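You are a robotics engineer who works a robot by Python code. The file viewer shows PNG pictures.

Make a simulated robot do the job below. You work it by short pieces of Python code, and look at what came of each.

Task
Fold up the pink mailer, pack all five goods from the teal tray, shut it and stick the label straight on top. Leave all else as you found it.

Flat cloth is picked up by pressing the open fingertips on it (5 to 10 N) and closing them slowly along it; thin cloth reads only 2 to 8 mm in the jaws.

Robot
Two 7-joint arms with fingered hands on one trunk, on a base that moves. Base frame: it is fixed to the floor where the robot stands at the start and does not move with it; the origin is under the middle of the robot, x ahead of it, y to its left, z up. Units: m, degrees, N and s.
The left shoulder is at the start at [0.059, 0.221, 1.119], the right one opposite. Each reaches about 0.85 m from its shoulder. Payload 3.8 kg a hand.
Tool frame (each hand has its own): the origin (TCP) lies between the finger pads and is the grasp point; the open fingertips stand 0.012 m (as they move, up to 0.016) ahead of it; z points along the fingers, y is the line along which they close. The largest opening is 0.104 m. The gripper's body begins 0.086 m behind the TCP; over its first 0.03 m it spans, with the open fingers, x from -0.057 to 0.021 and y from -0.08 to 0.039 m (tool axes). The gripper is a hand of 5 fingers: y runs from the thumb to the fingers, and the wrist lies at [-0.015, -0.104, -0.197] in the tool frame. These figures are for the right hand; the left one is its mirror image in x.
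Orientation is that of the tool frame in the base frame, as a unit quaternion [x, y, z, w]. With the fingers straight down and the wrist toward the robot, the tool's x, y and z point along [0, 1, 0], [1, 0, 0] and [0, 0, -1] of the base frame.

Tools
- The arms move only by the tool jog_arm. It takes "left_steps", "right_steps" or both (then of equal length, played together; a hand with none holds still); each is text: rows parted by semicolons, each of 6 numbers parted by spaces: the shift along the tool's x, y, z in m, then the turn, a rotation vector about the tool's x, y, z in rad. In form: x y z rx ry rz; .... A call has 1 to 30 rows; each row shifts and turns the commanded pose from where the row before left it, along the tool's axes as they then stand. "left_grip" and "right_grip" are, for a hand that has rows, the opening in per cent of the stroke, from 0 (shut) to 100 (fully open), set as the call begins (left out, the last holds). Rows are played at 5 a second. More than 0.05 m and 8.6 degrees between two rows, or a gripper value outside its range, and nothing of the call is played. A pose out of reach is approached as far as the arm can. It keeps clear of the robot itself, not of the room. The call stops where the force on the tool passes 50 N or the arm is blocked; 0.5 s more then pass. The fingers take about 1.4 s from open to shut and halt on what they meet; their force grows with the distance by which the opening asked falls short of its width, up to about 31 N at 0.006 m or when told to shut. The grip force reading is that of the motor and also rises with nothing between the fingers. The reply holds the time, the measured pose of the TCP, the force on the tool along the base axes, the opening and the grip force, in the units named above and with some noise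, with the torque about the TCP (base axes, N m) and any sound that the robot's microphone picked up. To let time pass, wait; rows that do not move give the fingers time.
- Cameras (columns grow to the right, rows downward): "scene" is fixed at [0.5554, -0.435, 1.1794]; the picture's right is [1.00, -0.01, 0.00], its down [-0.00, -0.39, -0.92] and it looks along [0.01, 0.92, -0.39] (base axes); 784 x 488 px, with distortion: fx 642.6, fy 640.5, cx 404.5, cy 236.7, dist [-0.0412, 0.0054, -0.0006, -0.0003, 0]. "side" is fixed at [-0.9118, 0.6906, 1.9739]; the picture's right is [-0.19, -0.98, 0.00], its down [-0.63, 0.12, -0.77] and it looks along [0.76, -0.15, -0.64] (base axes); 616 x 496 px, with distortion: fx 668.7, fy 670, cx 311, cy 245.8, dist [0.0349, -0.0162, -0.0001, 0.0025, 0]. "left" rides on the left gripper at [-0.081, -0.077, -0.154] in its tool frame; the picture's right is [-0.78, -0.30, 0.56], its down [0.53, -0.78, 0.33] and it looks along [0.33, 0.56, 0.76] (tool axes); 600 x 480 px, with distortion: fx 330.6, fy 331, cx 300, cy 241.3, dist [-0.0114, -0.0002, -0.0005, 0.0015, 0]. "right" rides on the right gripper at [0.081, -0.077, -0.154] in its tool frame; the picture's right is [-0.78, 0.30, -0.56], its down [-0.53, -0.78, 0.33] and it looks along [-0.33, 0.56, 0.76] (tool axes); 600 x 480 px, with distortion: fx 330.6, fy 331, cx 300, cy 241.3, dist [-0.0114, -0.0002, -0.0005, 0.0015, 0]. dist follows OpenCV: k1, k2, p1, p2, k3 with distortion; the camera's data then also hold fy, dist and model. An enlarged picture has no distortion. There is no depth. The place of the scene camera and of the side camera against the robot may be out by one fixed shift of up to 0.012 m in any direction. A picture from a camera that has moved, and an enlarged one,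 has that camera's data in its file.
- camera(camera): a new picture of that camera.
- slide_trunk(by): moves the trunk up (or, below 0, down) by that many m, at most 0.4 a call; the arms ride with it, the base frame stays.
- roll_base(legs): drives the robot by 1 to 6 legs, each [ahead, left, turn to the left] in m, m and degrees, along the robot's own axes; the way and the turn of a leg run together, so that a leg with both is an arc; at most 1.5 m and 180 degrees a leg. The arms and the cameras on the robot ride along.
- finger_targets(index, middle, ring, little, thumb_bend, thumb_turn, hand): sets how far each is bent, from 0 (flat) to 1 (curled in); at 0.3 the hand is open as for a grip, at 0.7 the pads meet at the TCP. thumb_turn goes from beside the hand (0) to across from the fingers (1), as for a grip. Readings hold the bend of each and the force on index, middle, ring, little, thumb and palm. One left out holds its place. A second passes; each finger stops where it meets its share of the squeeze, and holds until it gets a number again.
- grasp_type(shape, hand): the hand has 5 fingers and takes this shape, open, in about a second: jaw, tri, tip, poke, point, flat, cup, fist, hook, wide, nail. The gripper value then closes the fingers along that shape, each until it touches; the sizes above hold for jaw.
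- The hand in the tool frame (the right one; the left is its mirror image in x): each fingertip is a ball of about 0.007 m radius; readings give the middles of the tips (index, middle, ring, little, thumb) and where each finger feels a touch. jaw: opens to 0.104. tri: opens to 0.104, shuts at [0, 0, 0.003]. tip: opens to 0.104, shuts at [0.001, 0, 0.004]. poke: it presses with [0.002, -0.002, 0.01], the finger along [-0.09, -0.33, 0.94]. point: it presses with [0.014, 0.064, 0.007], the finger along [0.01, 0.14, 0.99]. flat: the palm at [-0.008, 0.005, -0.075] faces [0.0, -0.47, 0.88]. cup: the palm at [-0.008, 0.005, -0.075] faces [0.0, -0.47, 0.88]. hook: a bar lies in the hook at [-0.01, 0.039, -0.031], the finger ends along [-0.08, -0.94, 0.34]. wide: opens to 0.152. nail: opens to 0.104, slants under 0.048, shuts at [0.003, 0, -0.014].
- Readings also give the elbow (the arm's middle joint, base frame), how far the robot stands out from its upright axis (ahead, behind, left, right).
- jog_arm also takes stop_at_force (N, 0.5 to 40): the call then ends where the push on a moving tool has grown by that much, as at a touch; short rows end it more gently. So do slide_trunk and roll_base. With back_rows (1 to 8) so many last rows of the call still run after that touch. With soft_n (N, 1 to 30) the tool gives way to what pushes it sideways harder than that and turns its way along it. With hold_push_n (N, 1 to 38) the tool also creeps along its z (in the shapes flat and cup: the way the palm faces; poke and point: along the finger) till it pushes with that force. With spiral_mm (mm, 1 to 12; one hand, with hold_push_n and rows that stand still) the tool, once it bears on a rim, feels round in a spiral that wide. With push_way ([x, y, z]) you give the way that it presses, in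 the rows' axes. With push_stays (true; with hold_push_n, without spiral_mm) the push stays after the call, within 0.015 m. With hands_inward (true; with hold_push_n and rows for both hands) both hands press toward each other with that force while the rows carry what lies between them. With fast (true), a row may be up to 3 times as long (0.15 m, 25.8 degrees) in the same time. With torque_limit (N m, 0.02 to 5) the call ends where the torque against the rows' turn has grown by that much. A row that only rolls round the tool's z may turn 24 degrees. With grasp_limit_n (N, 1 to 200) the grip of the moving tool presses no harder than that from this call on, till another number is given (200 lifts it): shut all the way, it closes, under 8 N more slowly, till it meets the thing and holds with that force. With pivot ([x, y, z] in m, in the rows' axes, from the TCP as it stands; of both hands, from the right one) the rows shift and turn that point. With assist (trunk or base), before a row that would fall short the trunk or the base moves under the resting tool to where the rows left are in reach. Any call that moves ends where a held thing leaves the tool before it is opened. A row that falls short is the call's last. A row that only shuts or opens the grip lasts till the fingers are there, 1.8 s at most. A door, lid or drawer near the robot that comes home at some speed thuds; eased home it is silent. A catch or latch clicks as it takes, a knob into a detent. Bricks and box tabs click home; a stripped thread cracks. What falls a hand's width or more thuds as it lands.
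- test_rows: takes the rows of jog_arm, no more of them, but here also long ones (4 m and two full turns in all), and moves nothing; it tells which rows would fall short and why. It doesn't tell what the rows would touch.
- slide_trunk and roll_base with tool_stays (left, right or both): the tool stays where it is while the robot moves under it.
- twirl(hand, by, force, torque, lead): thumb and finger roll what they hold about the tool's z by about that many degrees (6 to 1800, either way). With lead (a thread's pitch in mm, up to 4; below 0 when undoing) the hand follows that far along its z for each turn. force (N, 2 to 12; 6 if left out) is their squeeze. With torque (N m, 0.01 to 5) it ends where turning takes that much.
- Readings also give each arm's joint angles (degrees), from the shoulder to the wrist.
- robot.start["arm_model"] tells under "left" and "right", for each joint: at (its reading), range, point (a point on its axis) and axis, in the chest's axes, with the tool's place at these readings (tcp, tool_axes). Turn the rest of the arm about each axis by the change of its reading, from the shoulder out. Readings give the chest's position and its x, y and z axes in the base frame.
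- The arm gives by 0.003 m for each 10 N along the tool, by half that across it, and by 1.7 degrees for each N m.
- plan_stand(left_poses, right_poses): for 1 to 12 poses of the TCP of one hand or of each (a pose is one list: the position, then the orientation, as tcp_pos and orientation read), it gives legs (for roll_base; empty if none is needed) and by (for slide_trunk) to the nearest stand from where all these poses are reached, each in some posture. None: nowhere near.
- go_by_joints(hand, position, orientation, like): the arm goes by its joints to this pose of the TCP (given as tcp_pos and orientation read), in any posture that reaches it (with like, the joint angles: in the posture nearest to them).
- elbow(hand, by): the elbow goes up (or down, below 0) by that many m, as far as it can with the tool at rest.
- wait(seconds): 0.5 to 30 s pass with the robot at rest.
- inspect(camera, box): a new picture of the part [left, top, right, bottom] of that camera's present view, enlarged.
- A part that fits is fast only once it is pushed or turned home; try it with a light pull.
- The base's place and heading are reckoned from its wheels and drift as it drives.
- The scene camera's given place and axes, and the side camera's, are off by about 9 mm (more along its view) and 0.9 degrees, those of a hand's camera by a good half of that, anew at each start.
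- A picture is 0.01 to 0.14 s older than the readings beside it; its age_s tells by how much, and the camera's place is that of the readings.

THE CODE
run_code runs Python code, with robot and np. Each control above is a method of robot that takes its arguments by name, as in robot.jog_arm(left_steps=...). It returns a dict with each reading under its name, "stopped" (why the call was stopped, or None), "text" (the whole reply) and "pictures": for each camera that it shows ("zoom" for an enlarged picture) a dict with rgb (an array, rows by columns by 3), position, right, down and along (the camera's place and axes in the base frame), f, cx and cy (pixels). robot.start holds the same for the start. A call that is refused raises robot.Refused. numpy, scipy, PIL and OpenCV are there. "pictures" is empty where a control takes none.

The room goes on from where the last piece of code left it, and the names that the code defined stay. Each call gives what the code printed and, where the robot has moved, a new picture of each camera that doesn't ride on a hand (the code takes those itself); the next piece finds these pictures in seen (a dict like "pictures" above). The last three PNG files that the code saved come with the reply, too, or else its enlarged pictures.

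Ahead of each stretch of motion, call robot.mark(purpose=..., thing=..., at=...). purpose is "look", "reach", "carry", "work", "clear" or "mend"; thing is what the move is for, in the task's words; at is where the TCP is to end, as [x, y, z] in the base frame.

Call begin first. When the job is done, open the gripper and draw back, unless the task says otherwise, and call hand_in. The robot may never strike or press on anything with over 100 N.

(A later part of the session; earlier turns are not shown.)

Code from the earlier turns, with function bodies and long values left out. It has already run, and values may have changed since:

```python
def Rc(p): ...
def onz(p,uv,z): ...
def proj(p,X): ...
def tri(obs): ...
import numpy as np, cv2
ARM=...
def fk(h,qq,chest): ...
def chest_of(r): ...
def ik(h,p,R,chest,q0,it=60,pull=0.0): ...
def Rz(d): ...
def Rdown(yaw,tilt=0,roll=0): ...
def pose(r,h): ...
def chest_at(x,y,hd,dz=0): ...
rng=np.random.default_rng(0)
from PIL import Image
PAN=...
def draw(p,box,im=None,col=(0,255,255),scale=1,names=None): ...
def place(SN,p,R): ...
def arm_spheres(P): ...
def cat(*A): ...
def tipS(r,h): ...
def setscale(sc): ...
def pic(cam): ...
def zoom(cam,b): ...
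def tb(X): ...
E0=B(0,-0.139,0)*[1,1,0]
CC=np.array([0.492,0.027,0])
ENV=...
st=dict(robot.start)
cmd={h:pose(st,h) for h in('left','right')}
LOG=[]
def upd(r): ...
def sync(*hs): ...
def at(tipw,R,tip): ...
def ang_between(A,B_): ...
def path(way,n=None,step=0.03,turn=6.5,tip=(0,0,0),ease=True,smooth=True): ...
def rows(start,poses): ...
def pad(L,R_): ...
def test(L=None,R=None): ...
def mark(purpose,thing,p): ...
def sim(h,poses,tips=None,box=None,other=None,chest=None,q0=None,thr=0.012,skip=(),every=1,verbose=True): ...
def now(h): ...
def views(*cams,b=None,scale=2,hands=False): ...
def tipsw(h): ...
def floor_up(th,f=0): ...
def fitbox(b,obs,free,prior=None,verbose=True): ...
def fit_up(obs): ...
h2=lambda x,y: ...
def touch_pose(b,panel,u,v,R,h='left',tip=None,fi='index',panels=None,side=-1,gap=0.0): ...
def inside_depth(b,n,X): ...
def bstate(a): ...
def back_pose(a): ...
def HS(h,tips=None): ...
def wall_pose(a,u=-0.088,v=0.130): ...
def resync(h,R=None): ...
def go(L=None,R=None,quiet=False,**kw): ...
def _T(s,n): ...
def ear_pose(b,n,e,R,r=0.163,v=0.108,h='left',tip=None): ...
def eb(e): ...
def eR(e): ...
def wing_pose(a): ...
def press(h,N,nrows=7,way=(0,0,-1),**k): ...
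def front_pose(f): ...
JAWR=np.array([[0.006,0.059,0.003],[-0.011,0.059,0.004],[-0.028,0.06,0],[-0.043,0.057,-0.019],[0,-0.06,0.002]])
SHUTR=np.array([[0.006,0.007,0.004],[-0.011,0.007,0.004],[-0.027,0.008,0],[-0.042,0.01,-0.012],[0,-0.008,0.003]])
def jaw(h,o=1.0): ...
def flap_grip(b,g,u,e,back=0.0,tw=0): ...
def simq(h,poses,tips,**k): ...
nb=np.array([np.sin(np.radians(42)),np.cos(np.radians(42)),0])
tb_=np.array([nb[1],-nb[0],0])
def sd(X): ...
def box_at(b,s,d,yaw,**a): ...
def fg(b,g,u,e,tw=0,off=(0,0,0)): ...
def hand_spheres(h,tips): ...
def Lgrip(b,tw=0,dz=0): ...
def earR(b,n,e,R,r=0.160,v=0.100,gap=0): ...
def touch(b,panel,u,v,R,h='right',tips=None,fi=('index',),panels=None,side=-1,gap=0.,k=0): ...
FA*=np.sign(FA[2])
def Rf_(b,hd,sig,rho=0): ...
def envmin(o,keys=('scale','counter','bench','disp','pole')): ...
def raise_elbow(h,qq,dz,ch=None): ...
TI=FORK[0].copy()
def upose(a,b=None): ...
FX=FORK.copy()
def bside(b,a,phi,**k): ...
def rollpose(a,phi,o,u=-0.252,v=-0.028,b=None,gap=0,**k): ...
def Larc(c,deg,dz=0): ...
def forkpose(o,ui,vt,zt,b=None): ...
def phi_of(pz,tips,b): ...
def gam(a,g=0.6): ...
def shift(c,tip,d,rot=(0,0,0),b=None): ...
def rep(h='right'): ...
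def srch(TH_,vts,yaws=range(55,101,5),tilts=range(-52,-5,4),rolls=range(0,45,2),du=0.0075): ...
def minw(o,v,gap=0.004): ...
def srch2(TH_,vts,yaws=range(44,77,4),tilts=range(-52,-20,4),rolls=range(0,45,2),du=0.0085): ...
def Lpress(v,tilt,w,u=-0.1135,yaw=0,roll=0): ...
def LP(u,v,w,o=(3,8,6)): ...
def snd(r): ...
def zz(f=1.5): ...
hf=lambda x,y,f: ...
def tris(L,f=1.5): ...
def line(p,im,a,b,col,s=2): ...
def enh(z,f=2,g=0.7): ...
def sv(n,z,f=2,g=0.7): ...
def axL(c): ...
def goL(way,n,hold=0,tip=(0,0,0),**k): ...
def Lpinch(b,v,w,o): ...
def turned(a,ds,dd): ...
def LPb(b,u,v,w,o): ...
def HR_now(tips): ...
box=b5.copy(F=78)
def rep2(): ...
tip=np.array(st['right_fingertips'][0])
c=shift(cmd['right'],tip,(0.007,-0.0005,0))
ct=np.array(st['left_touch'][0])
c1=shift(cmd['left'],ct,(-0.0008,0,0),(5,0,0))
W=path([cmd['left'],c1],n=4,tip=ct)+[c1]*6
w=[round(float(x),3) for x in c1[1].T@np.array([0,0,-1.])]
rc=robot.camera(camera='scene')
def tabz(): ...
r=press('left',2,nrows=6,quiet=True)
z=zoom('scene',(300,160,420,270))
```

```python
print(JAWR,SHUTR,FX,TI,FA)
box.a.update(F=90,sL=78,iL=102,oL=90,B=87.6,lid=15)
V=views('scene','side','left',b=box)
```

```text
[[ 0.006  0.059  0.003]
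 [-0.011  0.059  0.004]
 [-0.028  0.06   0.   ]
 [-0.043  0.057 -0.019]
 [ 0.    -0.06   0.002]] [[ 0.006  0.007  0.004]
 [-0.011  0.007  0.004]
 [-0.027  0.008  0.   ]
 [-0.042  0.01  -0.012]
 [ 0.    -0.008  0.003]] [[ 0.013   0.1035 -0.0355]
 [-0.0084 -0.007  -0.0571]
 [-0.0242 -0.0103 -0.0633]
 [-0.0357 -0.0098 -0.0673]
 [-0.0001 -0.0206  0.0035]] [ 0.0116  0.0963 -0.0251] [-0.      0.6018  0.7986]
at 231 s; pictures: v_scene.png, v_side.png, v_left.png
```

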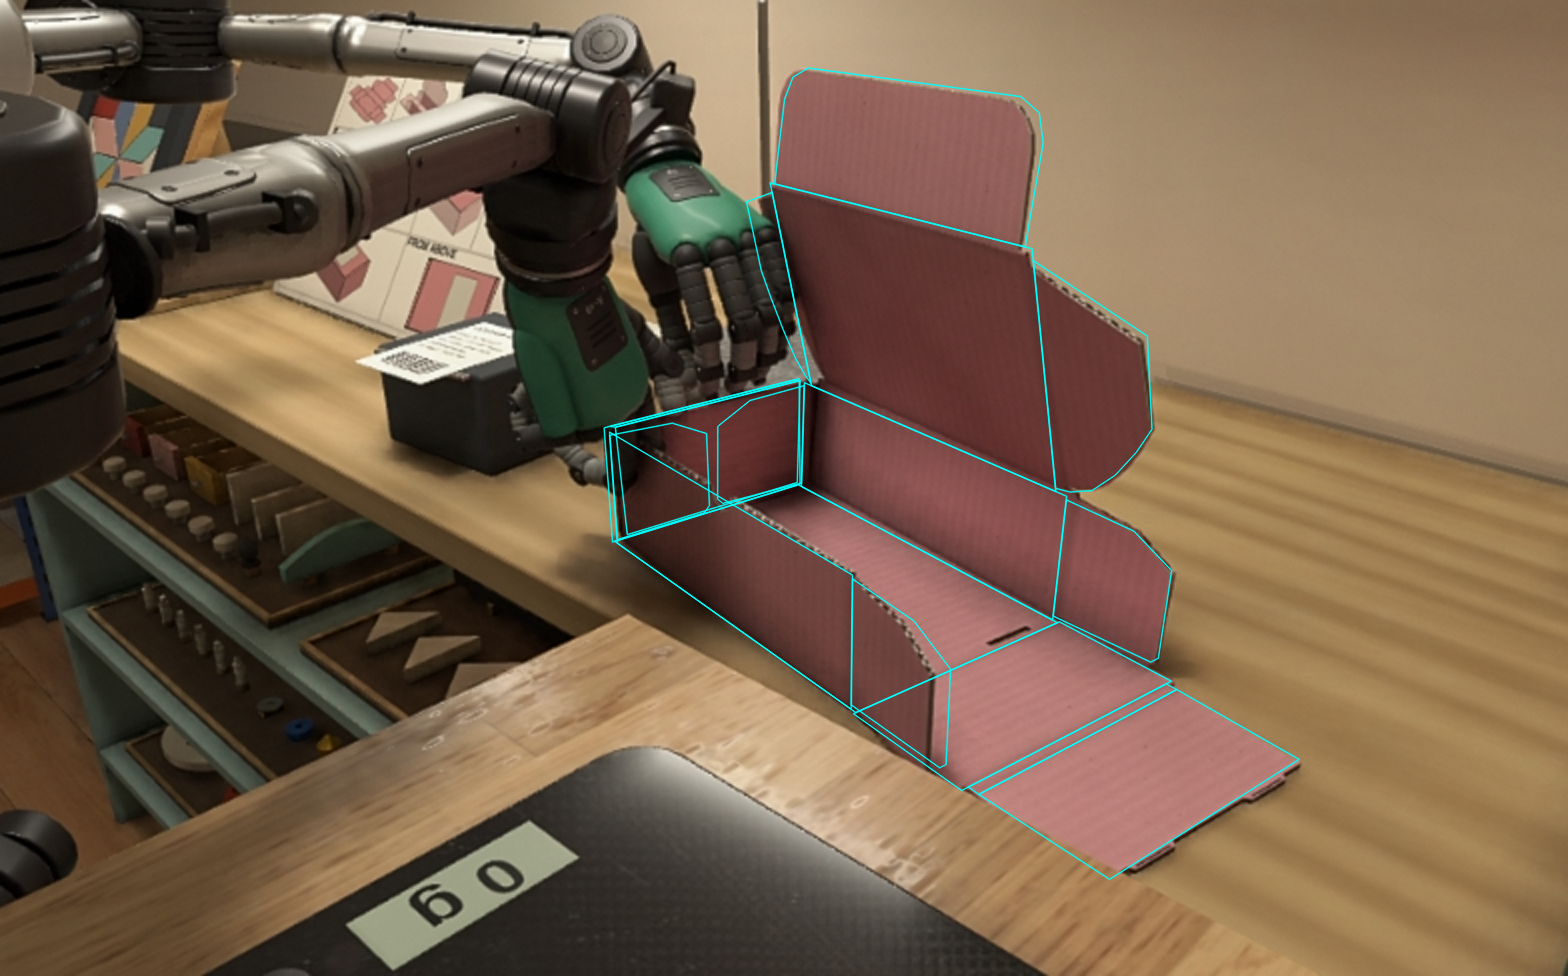

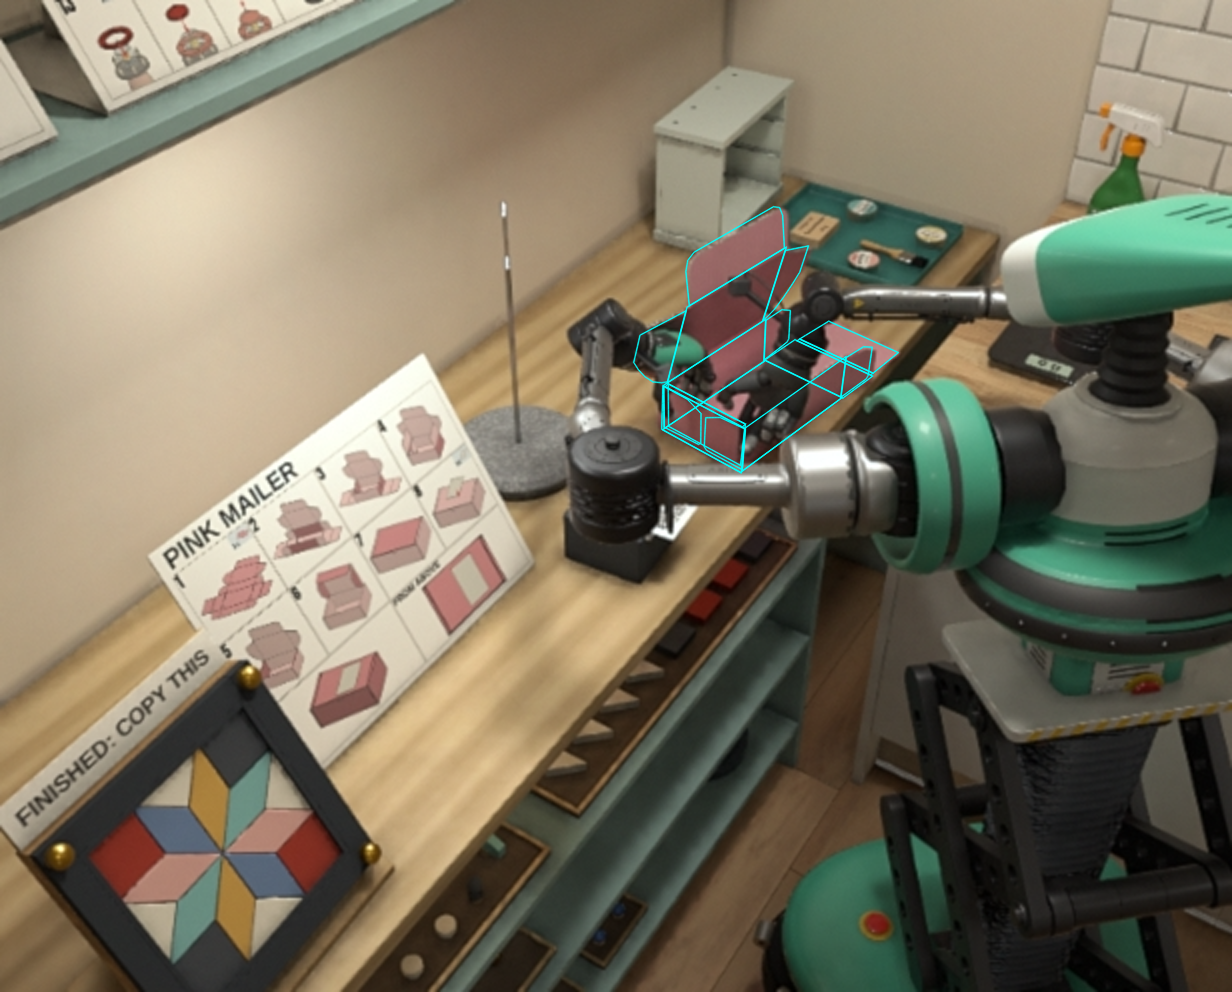

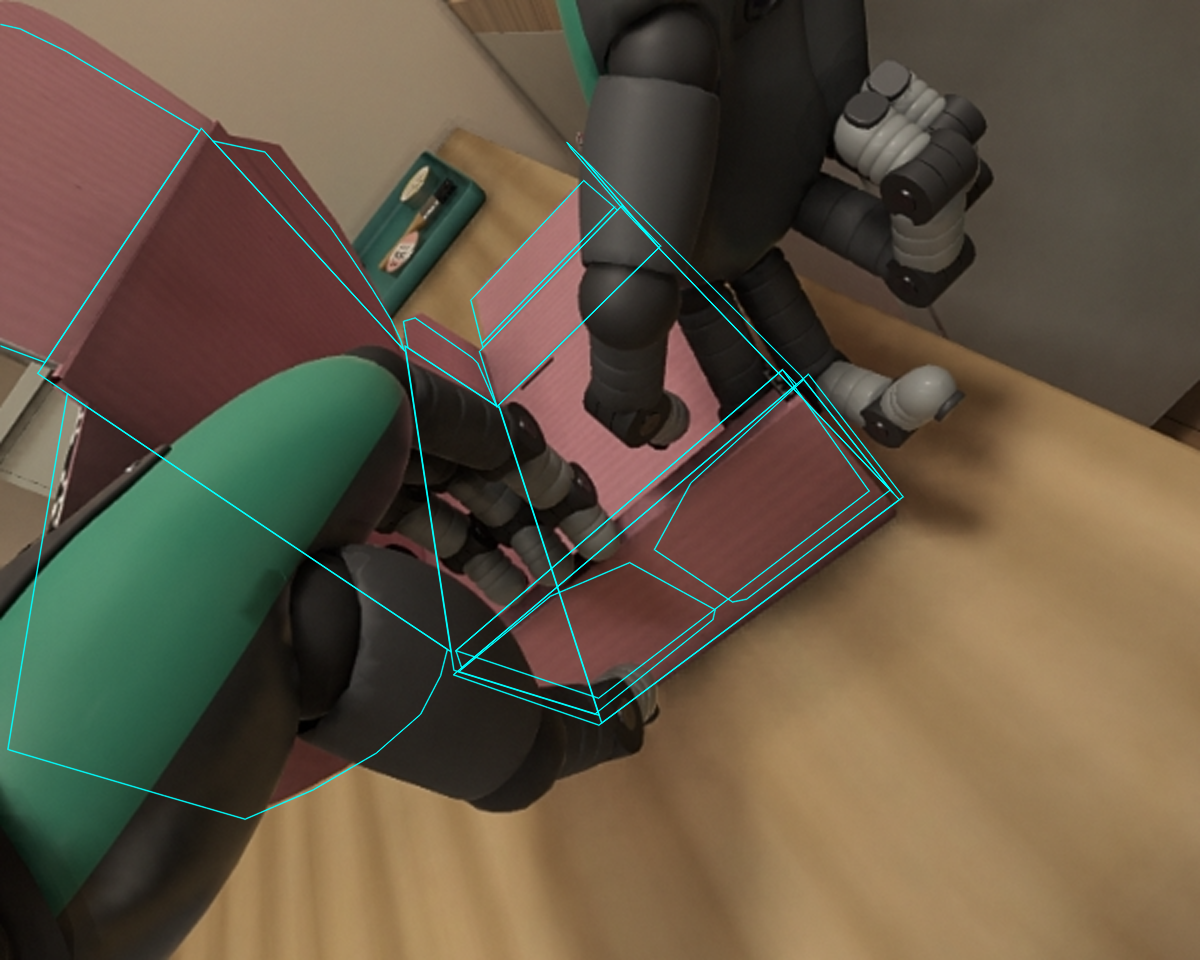

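```python
def best(h,p,R,ch,n=8,q0=None):
    out=None; A=ARM[h]
    for i in range(n):
        qs=(np.radians(st[h+'_joint angles']) if q0 is None else q0) if i==0 else rng.uniform(A['rng'][:,0],A['rng'][:,1])*0.8
        qq,e,P=ik(h,p,R,ch,qs)
        if e<1e-3:
            m=np.degrees(np.minimum(qq-A['rng'][:,0],A['rng'][:,1]-qq)).min()
            S=arm_spheres(P)[0]; c=min((ENV[k](S[:,:3])-S[:,3]).min() for k in('counter','scale','bench'))
            sc=min(m,25)+min(c*1000,20)+(10 if i==0 else 0)
            if out is None or sc>out[0]: out=(sc,i,np.degrees(qq).round(0).astype(int).tolist(),round(c*1000))
            if i==0 and m>8 and c>0.01: break
    return out
K={'Afin':((0.115,-0.02,0.03),(0,0)),'A20':((0.10,-0.02,0.06),(0,-20)),'A45':((0.093,-0.02,0.088),(0,-45)),'A70':((0.125,-0.02,0.1),(0,-70)),'Ascoop':((0.25,-0.02,0.02),(0,0)),
   'Bfin':((0.115,0,0.03),(180,0)),'B25':((0.11,0,0.07),(180,25)),'B45':((0.12,0,0.10),(180,45)),'Bscoop':((0.27,0,0.02),(180,20))}
for bs in[(0,0,0),(0.075,0.03,15),(0.075,0.02,30)]:
    ch=chest_at(*bs); print('base',bs)
    for k,(p,o) in K.items(): print('  ',k,best('right',box.P(*p),box.Rh(*o),ch))
    print('   L',best('left',box.P(-0.115,-0.02,0.05),box.Rh(0,5),ch))
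```

```text
base (0, 0, 0)
   Afin None
   A20 None
   A45 None
   A70 None
   Ascoop None
   Bfin None
   B25 None
   B45 None
   Bscoop None
   L (55, 0, [87, 84, -85, 107, 113, -48, -43], 210)
base (0.075, 0.03, 15)
   Afin (np.float64(48.27956310230762), 0, [110, 9, -115, 80, -101, 97, -42], 155)
   A20 (np.float64(53.547386698530204), 0, [108, 20, -104, 83, -93, 91, -49], 150)
   A45 (55, 0, [102, 30, -91, 81, -82, 86, -61], 137)
   A70 (55, 0, [91, 36, -80, 70, -66, 85, -79], 105)
   Ascoop (np.float64(54.683147632060596), 0, [109, 24, -116, 80, -109, 90, -55], 140)
   Bfin (np.float64(42.51252303886465), 5, [76, 17, -54, 56, -89, 92, 101], 38)
   B25 (45, 3, [92, 22, -92, 43, -29, 86, 82], 97)
   B45 (np.float64(40.018890831259455), 0, [94, 9, -135, 16, -150, -105, -110], 88)
   Bscoop None
   L (55, 0, [88, 69, -87, 114, 104, -47, -33], 210)
base (0.075, 0.02, 30)
   Afin (np.float64(44.74708776399885), 0, [112, 30, -116, 95, -102, 100, -34], 149)
   A20 (np.float64(51.22838552002345), 0, [110, 42, -105, 98, -95, 94, -42], 144)
   A45 (55, 0, [102, 54, -92, 97, -82, 85, -54], 134)
   A70 (55, 0, [89, 62, -80, 88, -63, 80, -74], 113)
   Ascoop (np.float64(50.07798878246426), 0, [111, 48, -117, 95, -113, 95, -48], 140)
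   Bfin (45, 4, [92, 49, -90, 77, -58, 72, 104], 110)
   B25 (45, 5, [65, 45, -47, 68, -57, 87, 98], 29)
   B45 (np.float64(36.210397895840615), 0, [109, 43, -136, 58, -158, -88, -119], 110)
   Bscoop (np.float64(31.7855427950676), 0, [89, 29, -145, 4, -162, -109, -121], 65)
   L (55, 0, [90, 45, -87, 99, 107, -52, -39], 210)
at 231 s; pictures: none, as the robot has not moved
```

```python
z=zoom('side',(370,290,616,496)); im=enh(z,2,0.6) 
def ring(c,r,zz): 
    a=np.linspace(0,2*np.pi,73); return np.c_[c[0]+r*np.cos(a),c[1]+r*np.sin(a),np.full(73,zz)]
def dl(p,im,X,col,scale=2):
    Xc=(X-p['position'])@Rc(p).T; ok=(Xc[:,2]>0.05)&(np.hypot(Xc[:,0],Xc[:,1])<1.6*Xc[:,2])
    if ok.sum()>1:
        uv=(proj(p,X[ok])+0.5)*scale-0.5
        for a in uv: cv2.circle(im,tuple(int(x) for x in np.round(a)),2,col,-1,cv2.LINE_AA)
    return im
im=np.ascontiguousarray(im)
dl(z,im,ring((0,0),0.32,0.15),(255,255,0))
for zz,col in((0,(0,255,255)),(0.82,(0,255,0))):
    dl(z,im,np.array([E0+s*tb_+[0,0,zz] for s in np.linspace(-1,0.5,80)]),col)
for zz,col in((0,(255,0,0)),(0.91,(255,0,255))):
    dl(z,im,np.array([CC-s*nb+[0,0,zz] for s in np.linspace(0,1,60)]),col)
Image.fromarray(im).save('z1.png')
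p=pic('right'); im=np.ascontiguousarray(enh(p,2,0.6)); dl(p,im,ring((0,0),0.32,0.15),(255,255,0))
dl(p,im,np.array([E0+s*tb_ for s in np.linspace(-1,0.5,80)]),(0,255,255)); dl(p,im,np.array([CC-s*nb for s in np.linspace(0,1,60)]),(255,0,0)); Image.fromarray(im).save('z2.png')
```

```text
at 231 s; pictures: z1.png, z2.png
```

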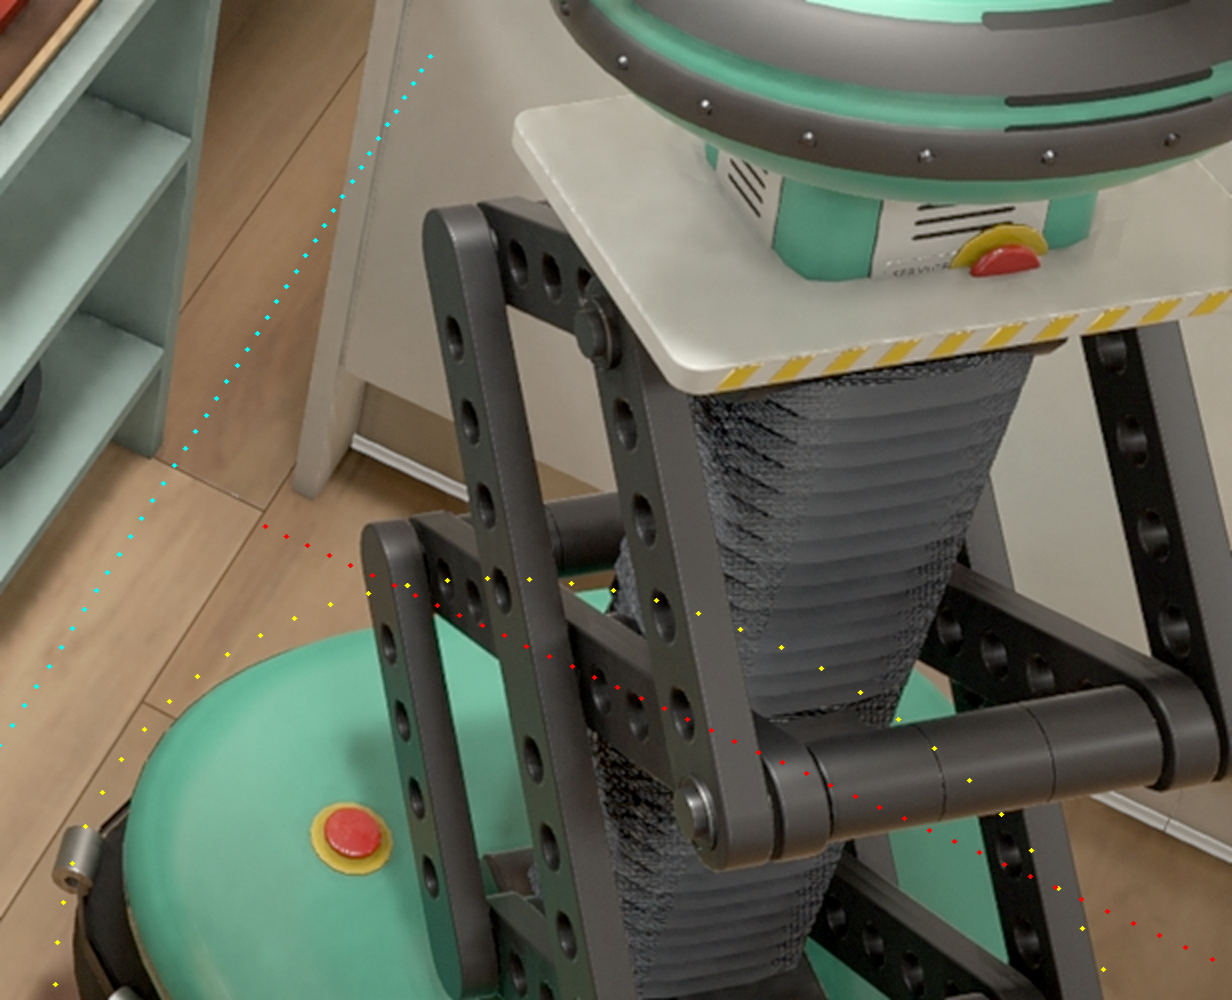

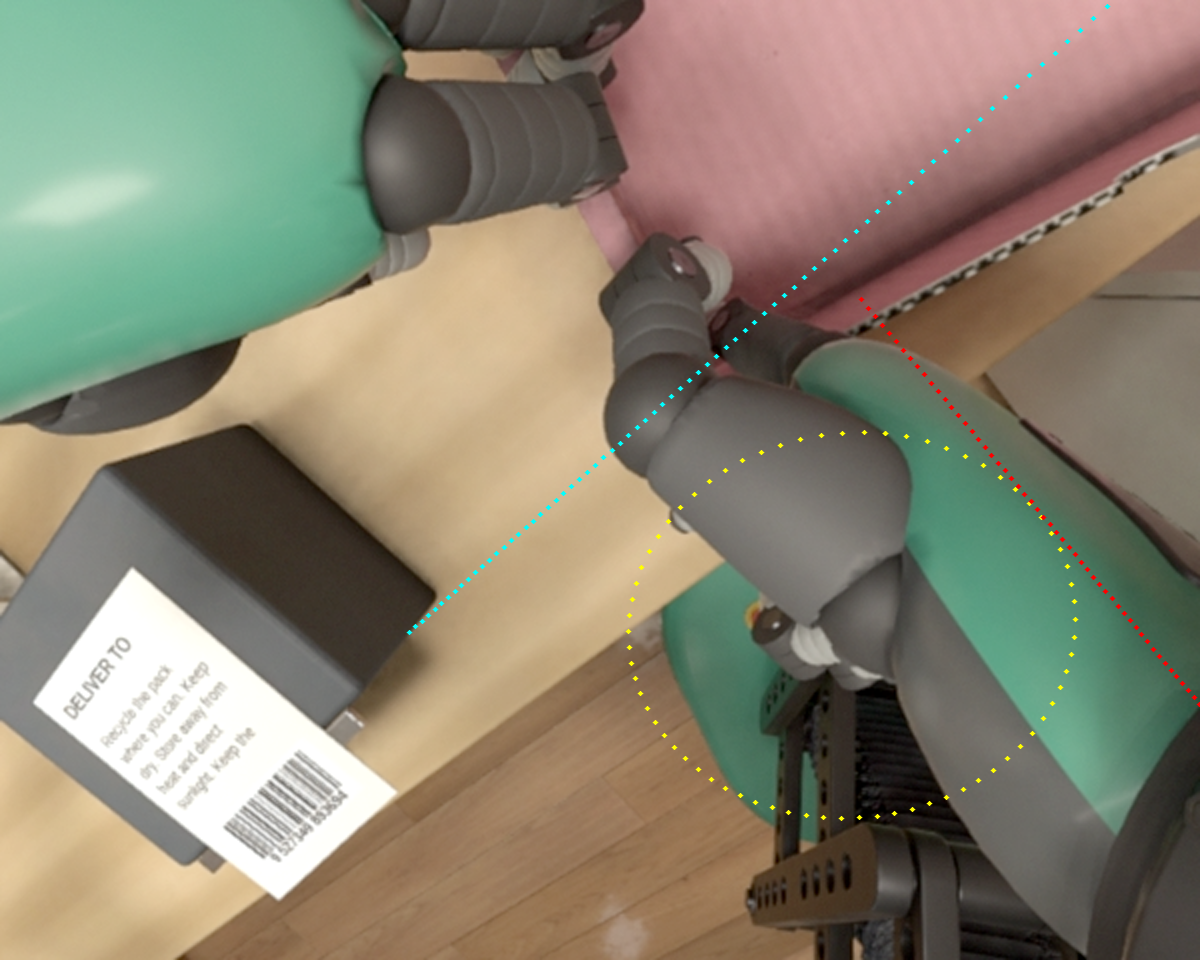

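```python
print(robot.start['stands out'])
def bp(uvs,zz): 
    X=onz(z,np.array([h2(*a) for a in uvs]),zz); return X
for nm,uvs,zz in(('cab foot',[(310,497),(293,488)],0),('plinth',[(352,447),(465,502),(1100,803),(1230,866)],0),('shelf foot',[(158,457)],0),
  ('green',[(365,628),(300,638),(230,667),(170,720),(130,810),(125,880),(145,960),(170,998)],0.20),('green',[(365,628),(300,638),(230,667),(170,720),(130,810),(125,880),(145,960)],0.26),('black',[(100,835),(58,860),(75,930),(80,985)],0.13),('far',[(590,590),(610,590),(930,680),(950,705)],0.22),
  ('plate',[(515,120),(700,385),(1230,300)],0.75)):
    X=bp(uvs,zz); print(nm,zz,X[:,:2].round(3).tolist(),'sd',sd(X).round(3).tolist())
print(sd(np.zeros(3)),sd(CC))
zz=zoom('side',(380,390,616,496)); sv('z1.png',zz,2,0.6)
zz=zoom('side',(370,0,616,220)); sv('z2.png',zz,2,0.6)
```

```text
[0.593, 0.383, 0.55, 0.394]
cab foot 0 [[0.511, -0.014], [0.522, -0.004]] sd [[0.013, -0.1], [0.014, -0.085]]
plinth 0 [[0.55, -0.061], [0.485, -0.127], [0.16, -0.463], [0.099, -0.525]] sd [[0.073, -0.108], [0.069, -0.201], [0.053, -0.668], [0.048, -0.755]]
shelf foot 0 [[0.569, 0.087]] sd [[-0.012, 0.014]]
green 0.2 [[0.259, 0.057], [0.26, 0.101], [0.247, 0.152], [0.216, 0.201], [0.159, 0.244], [0.113, 0.261], [0.06, 0.264], [0.034, 0.256]] sd [[-0.222, -0.215], [-0.251, -0.182], [-0.294, -0.153], [-0.35, -0.137], [-0.422, -0.143], [-0.467, -0.162], [-0.508, -0.195], [-0.523, -0.218]]
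green 0.26 [[0.22, 0.079], [0.22, 0.121], [0.208, 0.171], [0.178, 0.218], [0.123, 0.26], [0.078, 0.276], [0.027, 0.279]] sd [[-0.266, -0.225], [-0.294, -0.194], [-0.336, -0.165], [-0.39, -0.15], [-0.459, -0.156], [-0.502, -0.174], [-0.543, -0.206]]
black 0.13 [[0.188, 0.25], [0.176, 0.281], [0.127, 0.283], [0.09, 0.29]] sd [[-0.404, -0.12], [-0.434, -0.105], [-0.472, -0.136], [-0.504, -0.155]]
far 0.22 [[0.247, -0.088], [0.244, -0.101], [0.142, -0.273], [0.122, -0.276]] sd [[-0.134, -0.332], [-0.127, -0.343], [-0.089, -0.539], [-0.101, -0.555]]
plate 0.75 [[0.181, 0.075], [-0.003, 0.053], [-0.002, -0.225]] sd [[-0.292, -0.254], [-0.414, -0.394], [-0.227, -0.6]]
[[-0.3764 -0.4311]] [[-0.0288 -0.0818]]
at 231 s; pictures: z1.png, z2.png
```

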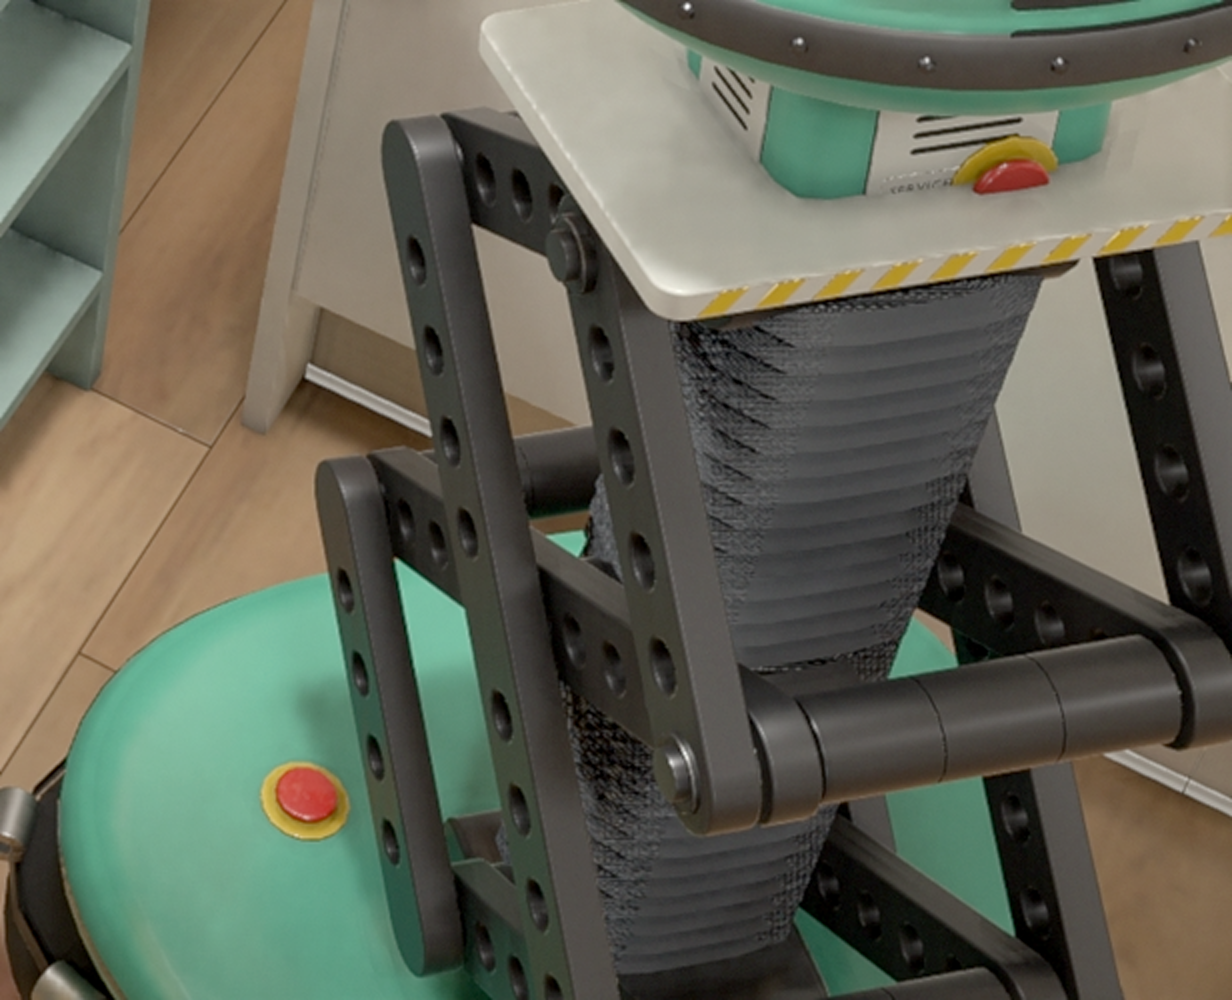

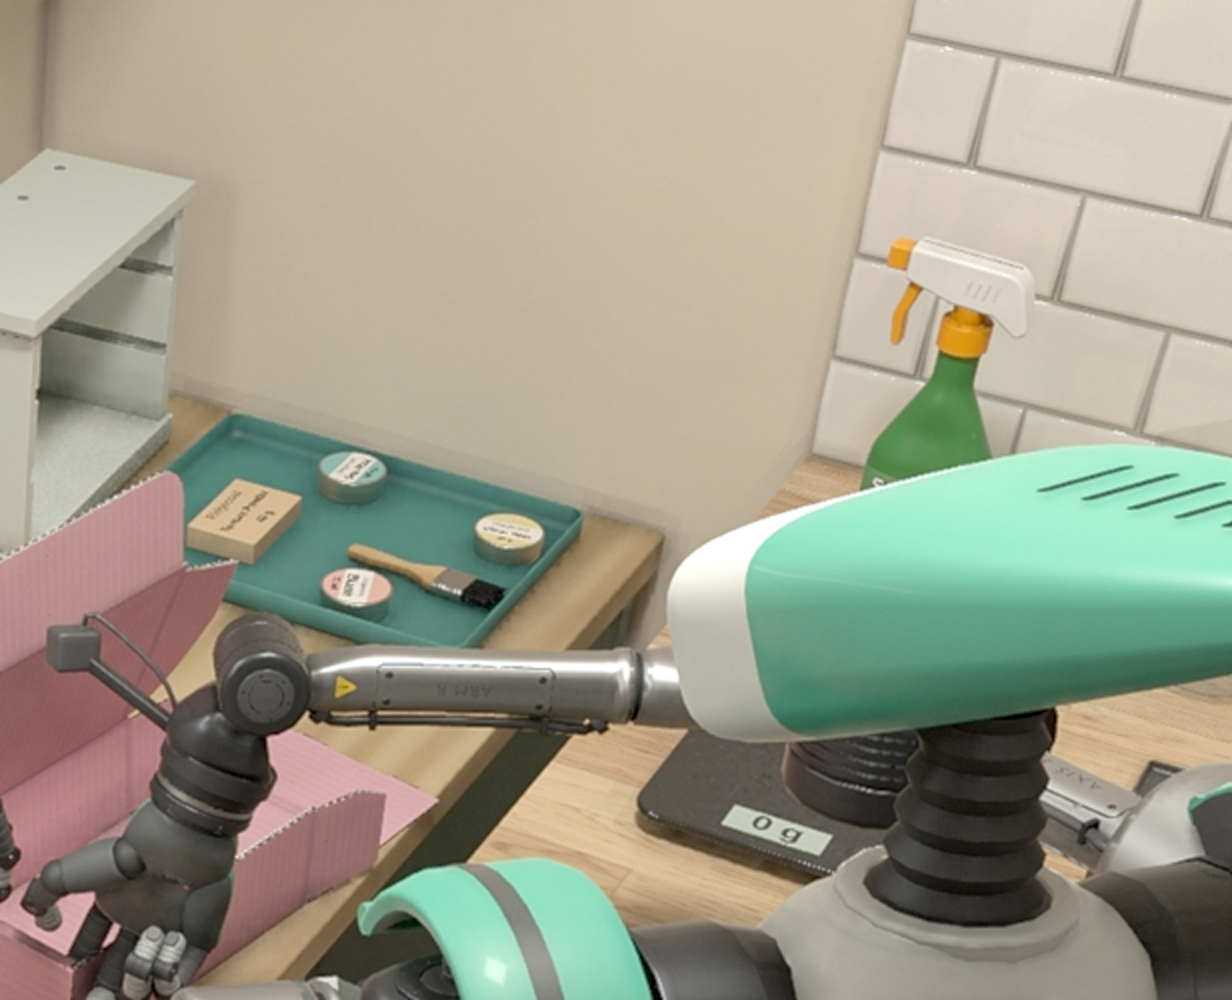

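```python
zs=zoom('scene',(290,170,430,280)); im=np.ascontiguousarray(enh(zs,2,0.7)); 
ps=V['scene']
obs=[(ps,h2(1299,761),'iR',(267.5,64)),(ps,h2(1170,682),'oR',(190.5,71)),(ps,h2(808,485),'floor',(-111,68)),(ps,h2(812,381),'B',(-112.5,142)),(ps,h2(1066,494),'B',(112.5,142)),(ps,h2(853,574),'F',(112.5,-142)),
     (ps,h2(932,672),'eFR',(179,-125)),(ps,h2(1172,571),'eBR',(179,125))]
box=fitbox(box,obs,['x','y','yaw','eFR','eBR'])
Image.fromarray(draw(zs,box,im,scale=2,names=['floor','F','B','iL','oL'])).save('z1.png')
def stand(s0,d0,hd): X=E0+s0*tb_+d0*nb; return X[0],X[1],hd
def W_(s,d,zz): return E0+s*tb_+d*nb+[0,0,zz]
K={'Afin':((0.115,-0.02,0.03),(0,0)),'A45':((0.093,-0.02,0.088),(0,-45)),'A80':((0.125,-0.02,0.095),(0,-80)),'scoop':((0.255,-0.02,0.035),(0,-55)),'ears':((0.17,0,0.045),(90,0)),'ears2':((0.09,0,0.045),(90,0)),'lid':((0.05,0.15,0.14),(90,45))}
for sdh in[(-0.352,-0.315,40),(-0.352,-0.34,35),(-0.35,-0.30,48)]:
    bs=stand(*sdh); ch=chest_at(*bs); print('base',sdh,np.round(bs,3))
    for k,(p,o) in K.items(): print('  ',k,best('right',box.P(*p),box.Rh(*o),ch))
    for t in(10,20,30,40): print('   mint',t,best('right',np.array([1.08,-0.117,0.842]),Rdown(-8,t),ch),'wax',best('right',np.array([0.98,-0.2,0.842]),Rdown(-15,t),ch))
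    print('   L',best('left',box.P(-0.115,0.005,0.04),box.Rh(0,0),ch),best('left',box.P(-0.125,0.005,0.04),box.Rh(0,14),ch))
    print('   L right top',best('left',box.P(0.09,0.02,0.08),box.Rh(30,10),ch))
```

```text
fit [0.5775 0.2234 0.8243] -54.65 [0. 0. 0.] {'B': 87.6, 'lid': 15.0, 'wL': -17.4, 'eBL': 90.0, 'F': 90.0, 'eFL': 90.0, 'eFR': -7.1, 'wR': -1.0, 'oL': 90.0, 'sL': 78.0, 'iL': 102.0, 'eBR': -3.7, 'oR': 0.0, 'flap': -22.0} res mm [-0.8 -0.1  0.8 -0.3 -0.3  0.3 -0.4 -0.2  1.5  0.9 -0.8 -0.8  0.   0.  -0.  -0.1]
base (-0.352, -0.315, 40) [ 0.096  0.07  40.   ]
   Afin (np.float64(40.06787581076209), 0, [115, 56, -119, 116, -106, 105, -27], 147)
   A45 (55, 0, [102, 82, -92, 116, -83, 86, -52], 134)
   A80 (55, 0, [80, 91, -81, 100, -48, 73, -87], 124)
   scoop (55, 0, [92, 92, -92, 91, -72, 79, -89], 123)
   ears (np.float64(46.33585713157413), 0, [109, 97, -108, 128, -123, 55, -134], 121)
   ears2 (np.float64(41.80387706905849), 0, [111, 85, -112, 132, -130, 61, -116], 131)
   lid (np.float64(41.601449338685754), 4, [91, 71, -97, 122, -8, -56, 98], 111)
   mint 10 None wax (55, 0, [102, 78, -115, 53, -112, 34, -129], 99)
   mint 20 None wax (np.float64(54.15230613072368), 0, [106, 83, -122, 63, -140, 31, -101], 72)
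   mint 30 None wax (45, 4, [90, 14, 108, 69, -12, -29, -86], 46)
   mint 40 (np.float64(36.09301657787414), 2, [63, 43, -4, 18, -44, -8, 74], 21) wax (np.float64(-8.650103943942497), 5, [8, 55, 14, 71, -16, -33, 73], -34)
   L (55, 0, [91, 23, -88, 87, 103, -57, -37], 209) (55, 0, [86, 31, -87, 90, 116, -48, -51], 179)
   L right top (np.float64(47.42791143920966), 0, [94, -6, -90, 74, 69, -44, 22], 222)
base (-0.352, -0.34, 35) [ 0.079  0.051 35.   ]
   Afin (np.float64(42.721358915689336), 0, [113, 44, -117, 106, -104, 102, -30], 150)
   A45 (55, 0, [102, 68, -92, 106, -83, 85, -53], 135)
   A80 (55, 0, [81, 77, -78, 92, -51, 76, -84], 113)
   scoop (55, 0, [92, 78, -90, 83, -72, 81, -88], 119)
   ears (np.float64(54.42999022890652), 0, [107, 82, -107, 120, -121, 53, -132], 125)
   ears2 (np.float64(50.77717704919948), 0, [109, 71, -110, 123, -127, 59, -116], 136)
   lid (np.float64(23.672081893450848), 5, [27, -19, 10, 113, 1, -47, -22], 64)
   mint 10 None wax (55, 0, [96, 63, -109, 40, -106, 35, -134], 98)
   mint 20 None wax (55, 0, [100, 68, -118, 53, -134, 30, -104], 72)
   mint 30 None wax (45, 4, [55, 70, -55, 60, 12, -36, 82], 32)
   mint 40 None wax (np.float64(28.43078348853883), 7, [50, 70, -56, 63, -11, -38, 104], 3)
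   L (55, 0, [91, 29, -88, 87, 105, -57, -39], 210) (55, 0, [86, 37, -86, 90, 118, -48, -53], 179)
   L right top (np.float64(54.05279357889518), 0, [95, 1, -91, 75, 70, -43, 21], 226)
base (-0.35, -0.3, 48) [ 0.107  0.08  48.   ]
   Afin (np.float64(35.684768948656846), 0, [116, 73, -120, 126, -110, 109, -25], 141)
   A45 (np.float64(49.650363835580706), 0, [102, 99, -91, 124, -83, 86, -52], 133)
   A80 (55, 0, [83, 107, -87, 107, -44, 71, -91], 134)
   scoop (55, 0, [92, 108, -94, 98, -71, 78, -91], 127)
   ears (np.float64(39.20324455828573), 0, [109, 116, -108, 135, -123, 56, -139], 113)
   ears2 (np.float64(33.389951287599544), 0, [112, 104, -112, 141, -132, 63, -120], 119)
   lid (np.float64(32.4094168970113), 2, [11, 1, 16, 132, 4, -51, -3], 22)
   mint 10 None wax (55, 0, [111, 96, -119, 61, -118, 36, -130], 98)
   mint 20 (np.float64(45.84549588400131), 0, [86, 63, -113, 18, -78, 18, -156], 101) wax (np.float64(50.31565737577718), 0, [116, 101, -124, 70, -144, 33, -108], 70)
   mint 30 (np.float64(38.97395991854718), 0, [96, 70, -131, 38, -155, 13, -71], 105) wax (45, 5, [100, 101, -118, 75, 9, -32, 104], 41)
   mint 40 (np.float64(43.22388046841586), 5, [60, 30, 76, 43, 15, -16, -59], 18) wax (45, 3, [68, 17, 99, 77, 15, -35, -82], 23)
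   L (55, 0, [91, 12, -89, 82, 104, -58, -40], 206) (55, 0, [86, 20, -87, 85, 115, -50, -53], 179)
   L right top (np.float64(37.016788177037746), 0, [93, -16, -90, 68, 71, -44, 17], 218)
at 231 s; pictures: z1.png
```

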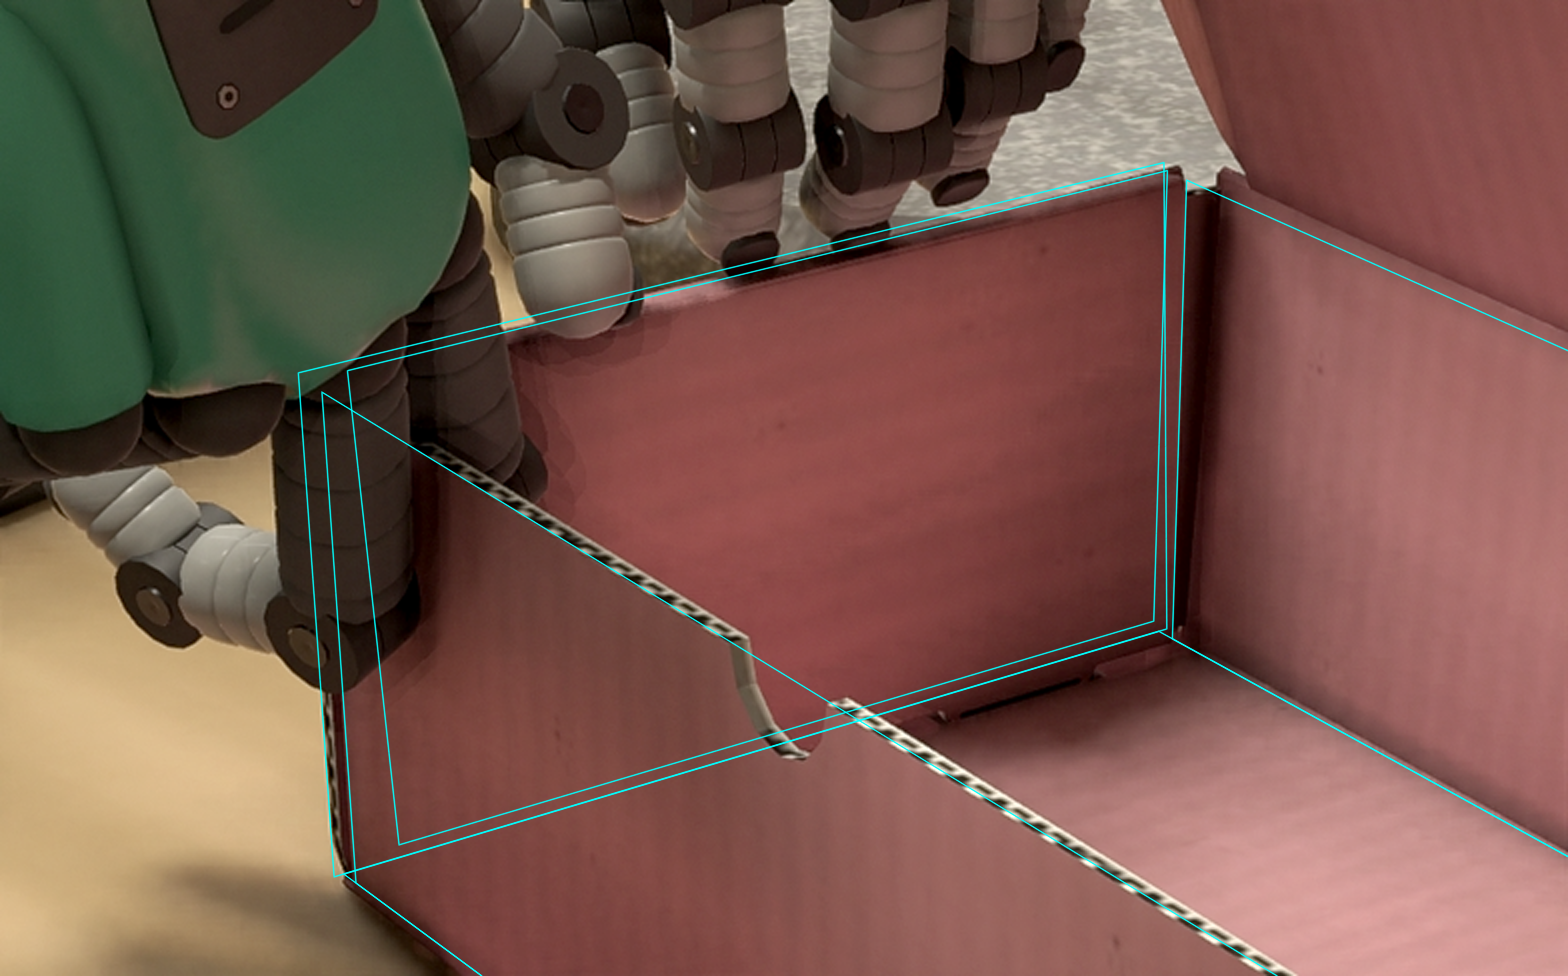

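```python
for s_,n in((-1,'L'),(1,'R')):
    for k in('o','s','i'):
        par,hp,ax,poly=PAN[k+n]; poly=poly.copy()
        m=(np.abs(poly[:,0])>0.19)&(np.abs(poly[:,0])<0.21); poly[m,0]-=s_*0.0014
        hp=(hp[0]-s_*0.0014,0.) if k!='o' else hp
        PAN[k+n]=(par,hp,ax,poly)
print(PAN['iR'],sd(box.c))
bs=stand(-0.35,-0.30,48); ch=chest_at(*bs)
for sdy in[(-0.09,0.17,-42),(-0.10,0.20,-42)]:
    b=box_at(box,*sdy); print(sdy)
    for k,(p,o) in K.items(): print('  ',k,best('right',b.P(*p),b.Rh(*o),ch))
    print('   lid2',best('right',b.P(0.05,0.13,0.14),b.Rh(60,10),ch))
    print('   L',best('left',b.P(-0.115,0.005,0.04),b.Rh(0,0),ch),best('left',b.P(-0.125,0.005,0.04),b.Rh(0,14),ch))
    print('   L right top',best('left',b.P(0.09,0.02,0.08),b.Rh(30,10),ch),best('left',b.P(0.09,0.02,0.08),b.Rh(0,10),ch))
# instruction card position
pz=V['side']; print(sd(onz(pz,np.array([h2(530,565),h2(330,765)]),0.8213)))
print(tri([(pz,h2(424,353)),(V['scene'],h2(627,40))]), sd(tri([(pz,h2(424,353)),(V['scene'],h2(627,40))])[0]))
```

```text
('sR', (0.19928389999999999, 0.0), (0, -1, 0), array([[ 0.1993, -0.0683],
       [ 0.2725, -0.0652],
       [ 0.2725,  0.0652],
       [ 0.1993,  0.0683]])) [[-0.0967  0.1213]]
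(-0.09, 0.17, -42)
   Afin (np.float64(43.227313825496836), 0, [115, 67, -119, 115, -116, 102, -43], 143)
   A45 (55, 0, [101, 84, -90, 105, -82, 88, -69], 134)
   A80 (55, 0, [82, 85, -80, 81, -47, 86, -99], 126)
   scoop (55, 0, [91, 82, -91, 67, -70, 86, -107], 128)
   ears (np.float64(45.44678190972179), 0, [106, 98, -105, 115, -108, 48, -157], 128)
   ears2 (np.float64(49.38324071158392), 0, [108, 93, -107, 125, -120, 52, -138], 130)
   lid (np.float64(44.8263008120061), 4, [115, 78, -122, 118, -13, -39, 107], 137)
   lid2 (55, 0, [119, 61, -109, 107, -129, 75, -97], 152)
   L (55, 0, [92, 13, -90, 82, 98, -53, -26], 210) (55, 0, [87, 22, -89, 89, 106, -41, -37], 179)
   L right top None None
(-0.1, 0.2, -42)
   Afin (np.float64(44.704147923228305), 0, [114, 61, -118, 108, -114, 100, -43], 146)
   A45 (55, 0, [101, 78, -90, 100, -82, 88, -69], 134)
   A80 (55, 0, [82, 79, -79, 76, -49, 87, -98], 119)
   scoop (55, 0, [91, 76, -90, 62, -70, 86, -106], 125)
   ears (np.float64(48.03411397752936), 0, [106, 92, -104, 111, -109, 48, -154], 130)
   ears2 (np.float64(54.607270323825546), 0, [107, 86, -107, 119, -119, 52, -136], 132)
   lid (45, 1, [66, 73, -67, 112, -6, -37, 88], 86)
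   lid2 (55, 0, [117, 55, -109, 100, -128, 74, -98], 155)
   L (55, 0, [92, 11, -89, 75, 101, -55, -32], 210) (55, 0, [87, 21, -87, 82, 111, -44, -44], 179)
   L right top None None
[[-0.5268  0.2148]
 [-0.8999  0.2224]]
(array([0.4233, 0.6815, 1.087 ]), [array([-0.1, -0.4]), array([-0.3,  0.5])]) [[-0.5178  0.3585]]
at 231 s; pictures: none, as the robot has not moved
```

```python
sync('left'); resync('right')
TLn=np.array(st['left_fingertips']); TRn=np.array(st['right_fingertips'])
oth=cat(place(HR_now(TRn),*pose(st,'right')),arm_spheres(fk('right',np.radians(st['right_joint angles']),chest_of(st))[2]))
print(box.inv(pose(st,'left')[0]),box.inv(tipsw('right')).round(3))
way=[cmd['left'],(box.P(-0.132,0.006,0.088),box.Rh(-7,7,1)),(box.P(-0.116,0.008,0.080),box.Rh(-2,2,0)),(box.P(-0.1149,0.008,0.042),box.Rh(0,0,0))]
W=path(way,n=9)
_=simq('left',W,jaw('left',0.3),box=box,other=oth,thr=0.008,skip=('wL',))
```

```text
[[-0.1403  0.0052  0.0822]] [[-0.106 -0.048  0.021]
 [-0.132 -0.095  0.059]
 [-0.107 -0.119  0.115]
 [-0.1   -0.128  0.114]
 [-0.101 -0.039  0.085]]
   0  middle/sL:-3 index/sL:-3 middle/iL:-1 index/iL:0 ring/sL:1 index/oL:2 middle/oL:3 little/lid:3 ring/iL:4 ring/oL:8 
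   1  index/sL:-2 little/lid:-1 middle/sL:-1 index/iL:1 middle/iL:1 ring/sL:4 index/oL:5 ring/iL:6 palm/lid:6 middle/oL:7 
   2  little/lid:-5 palm/lid:-1 index/iL:1 index/sL:2 middle/iL:2 middle/sL:3 ring/iL:6 ring/sL:7 
   3  palm/lid:-9 little/lid:-9 index/iL:5 middle/iL:6 index/sL:8 ring/lid:8 
   4  palm/lid:-15 little/lid:-9 ring/lid:8 
   5  palm/lid:-14 little/lid:-8 
   6  palm/lid:-11 little/lid:-5 
   7  palm/lid:-9 little/lid:-3 
   8  palm/lid:-7 little/lid:-1 ('q', [88.0, 77.0, -85.0, 97.0, 111.0, -55.0, -44.0], 'elb', [-0.47, -0.19, 0.28])
at 231 s; pictures: none, as the robot has not moved
```

```python
way=[cmd['left'],(box.P(-0.134,0.006,0.090),box.Rh(-7,7,1)),(box.P(-0.116,0.008,0.082),box.Rh(-2,2,0)),(box.P(-0.1149,0.008,0.042),box.Rh(0,0,0))]
mark('reach','pink mailer: locked left wall',way[-1][0])
r=go(L=path(way,n=8),quiet=True); print(r['stopped'])
r=go(L=[way[-1]]*3,left_grip=0,grasp_limit_n=20,quiet=True); print(r['stopped']); snd(r)
rep2(); print(box.inv(tipsw('left')).round(4),st['left_width'],st['left_grip_force'])
V=views('scene','left',b=None)
```

```text
None
None
left tip [-0.1078  0.0023  0.0345] F box [-0.2 -0.6 -0.2] ff [9.9, 5.2, 2.2, 0.9, 18.9, 1.2] touch [-0.0067, 0.0001, 0.0036] Ltq [-0.02, -0.05, -0.1] LF [-1.2  0.4 -0.1] snd []
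right tip [-0.1058 -0.047   0.0196] F box [ 0.2 -0.4  3.6] ff [8.0, 7.0, 0.0, 0.0, 0.1, 0.0] touch [0.0049, 0.0503, -0.0579] Ltq [-0.02, -0.05, -0.1] LF [-1.2  0.4 -0.1] snd []
left [[-0.1136, 0.0019, 0.0349], [-0.1137, 0.0197, 0.0352], [-0.1147, 0.0358, 0.0389], [-0.1153, 0.0519, 0.0498], [-0.1226, 0.009, 0.0357]] [0.71, 0.71, 0.71, 0.71, 0.65, 1.0]
right [[-0.0945, -0.0673, 0.0717], [-0.0944, -0.069, 0.047], None, None, None] [0.01, 0.58, 1.0, 1.0, 1.0, 0.11]
[[-0.1078  0.0023  0.0345]
 [-0.1087  0.0194  0.0343]
 [-0.1091  0.035   0.0388]
 [-0.1102  0.0506  0.0509]
 [-0.1277  0.0085  0.0357]] 0.0016 19.7
at 236 s; pictures: scene, side, v_scene.png, v_left.png
```

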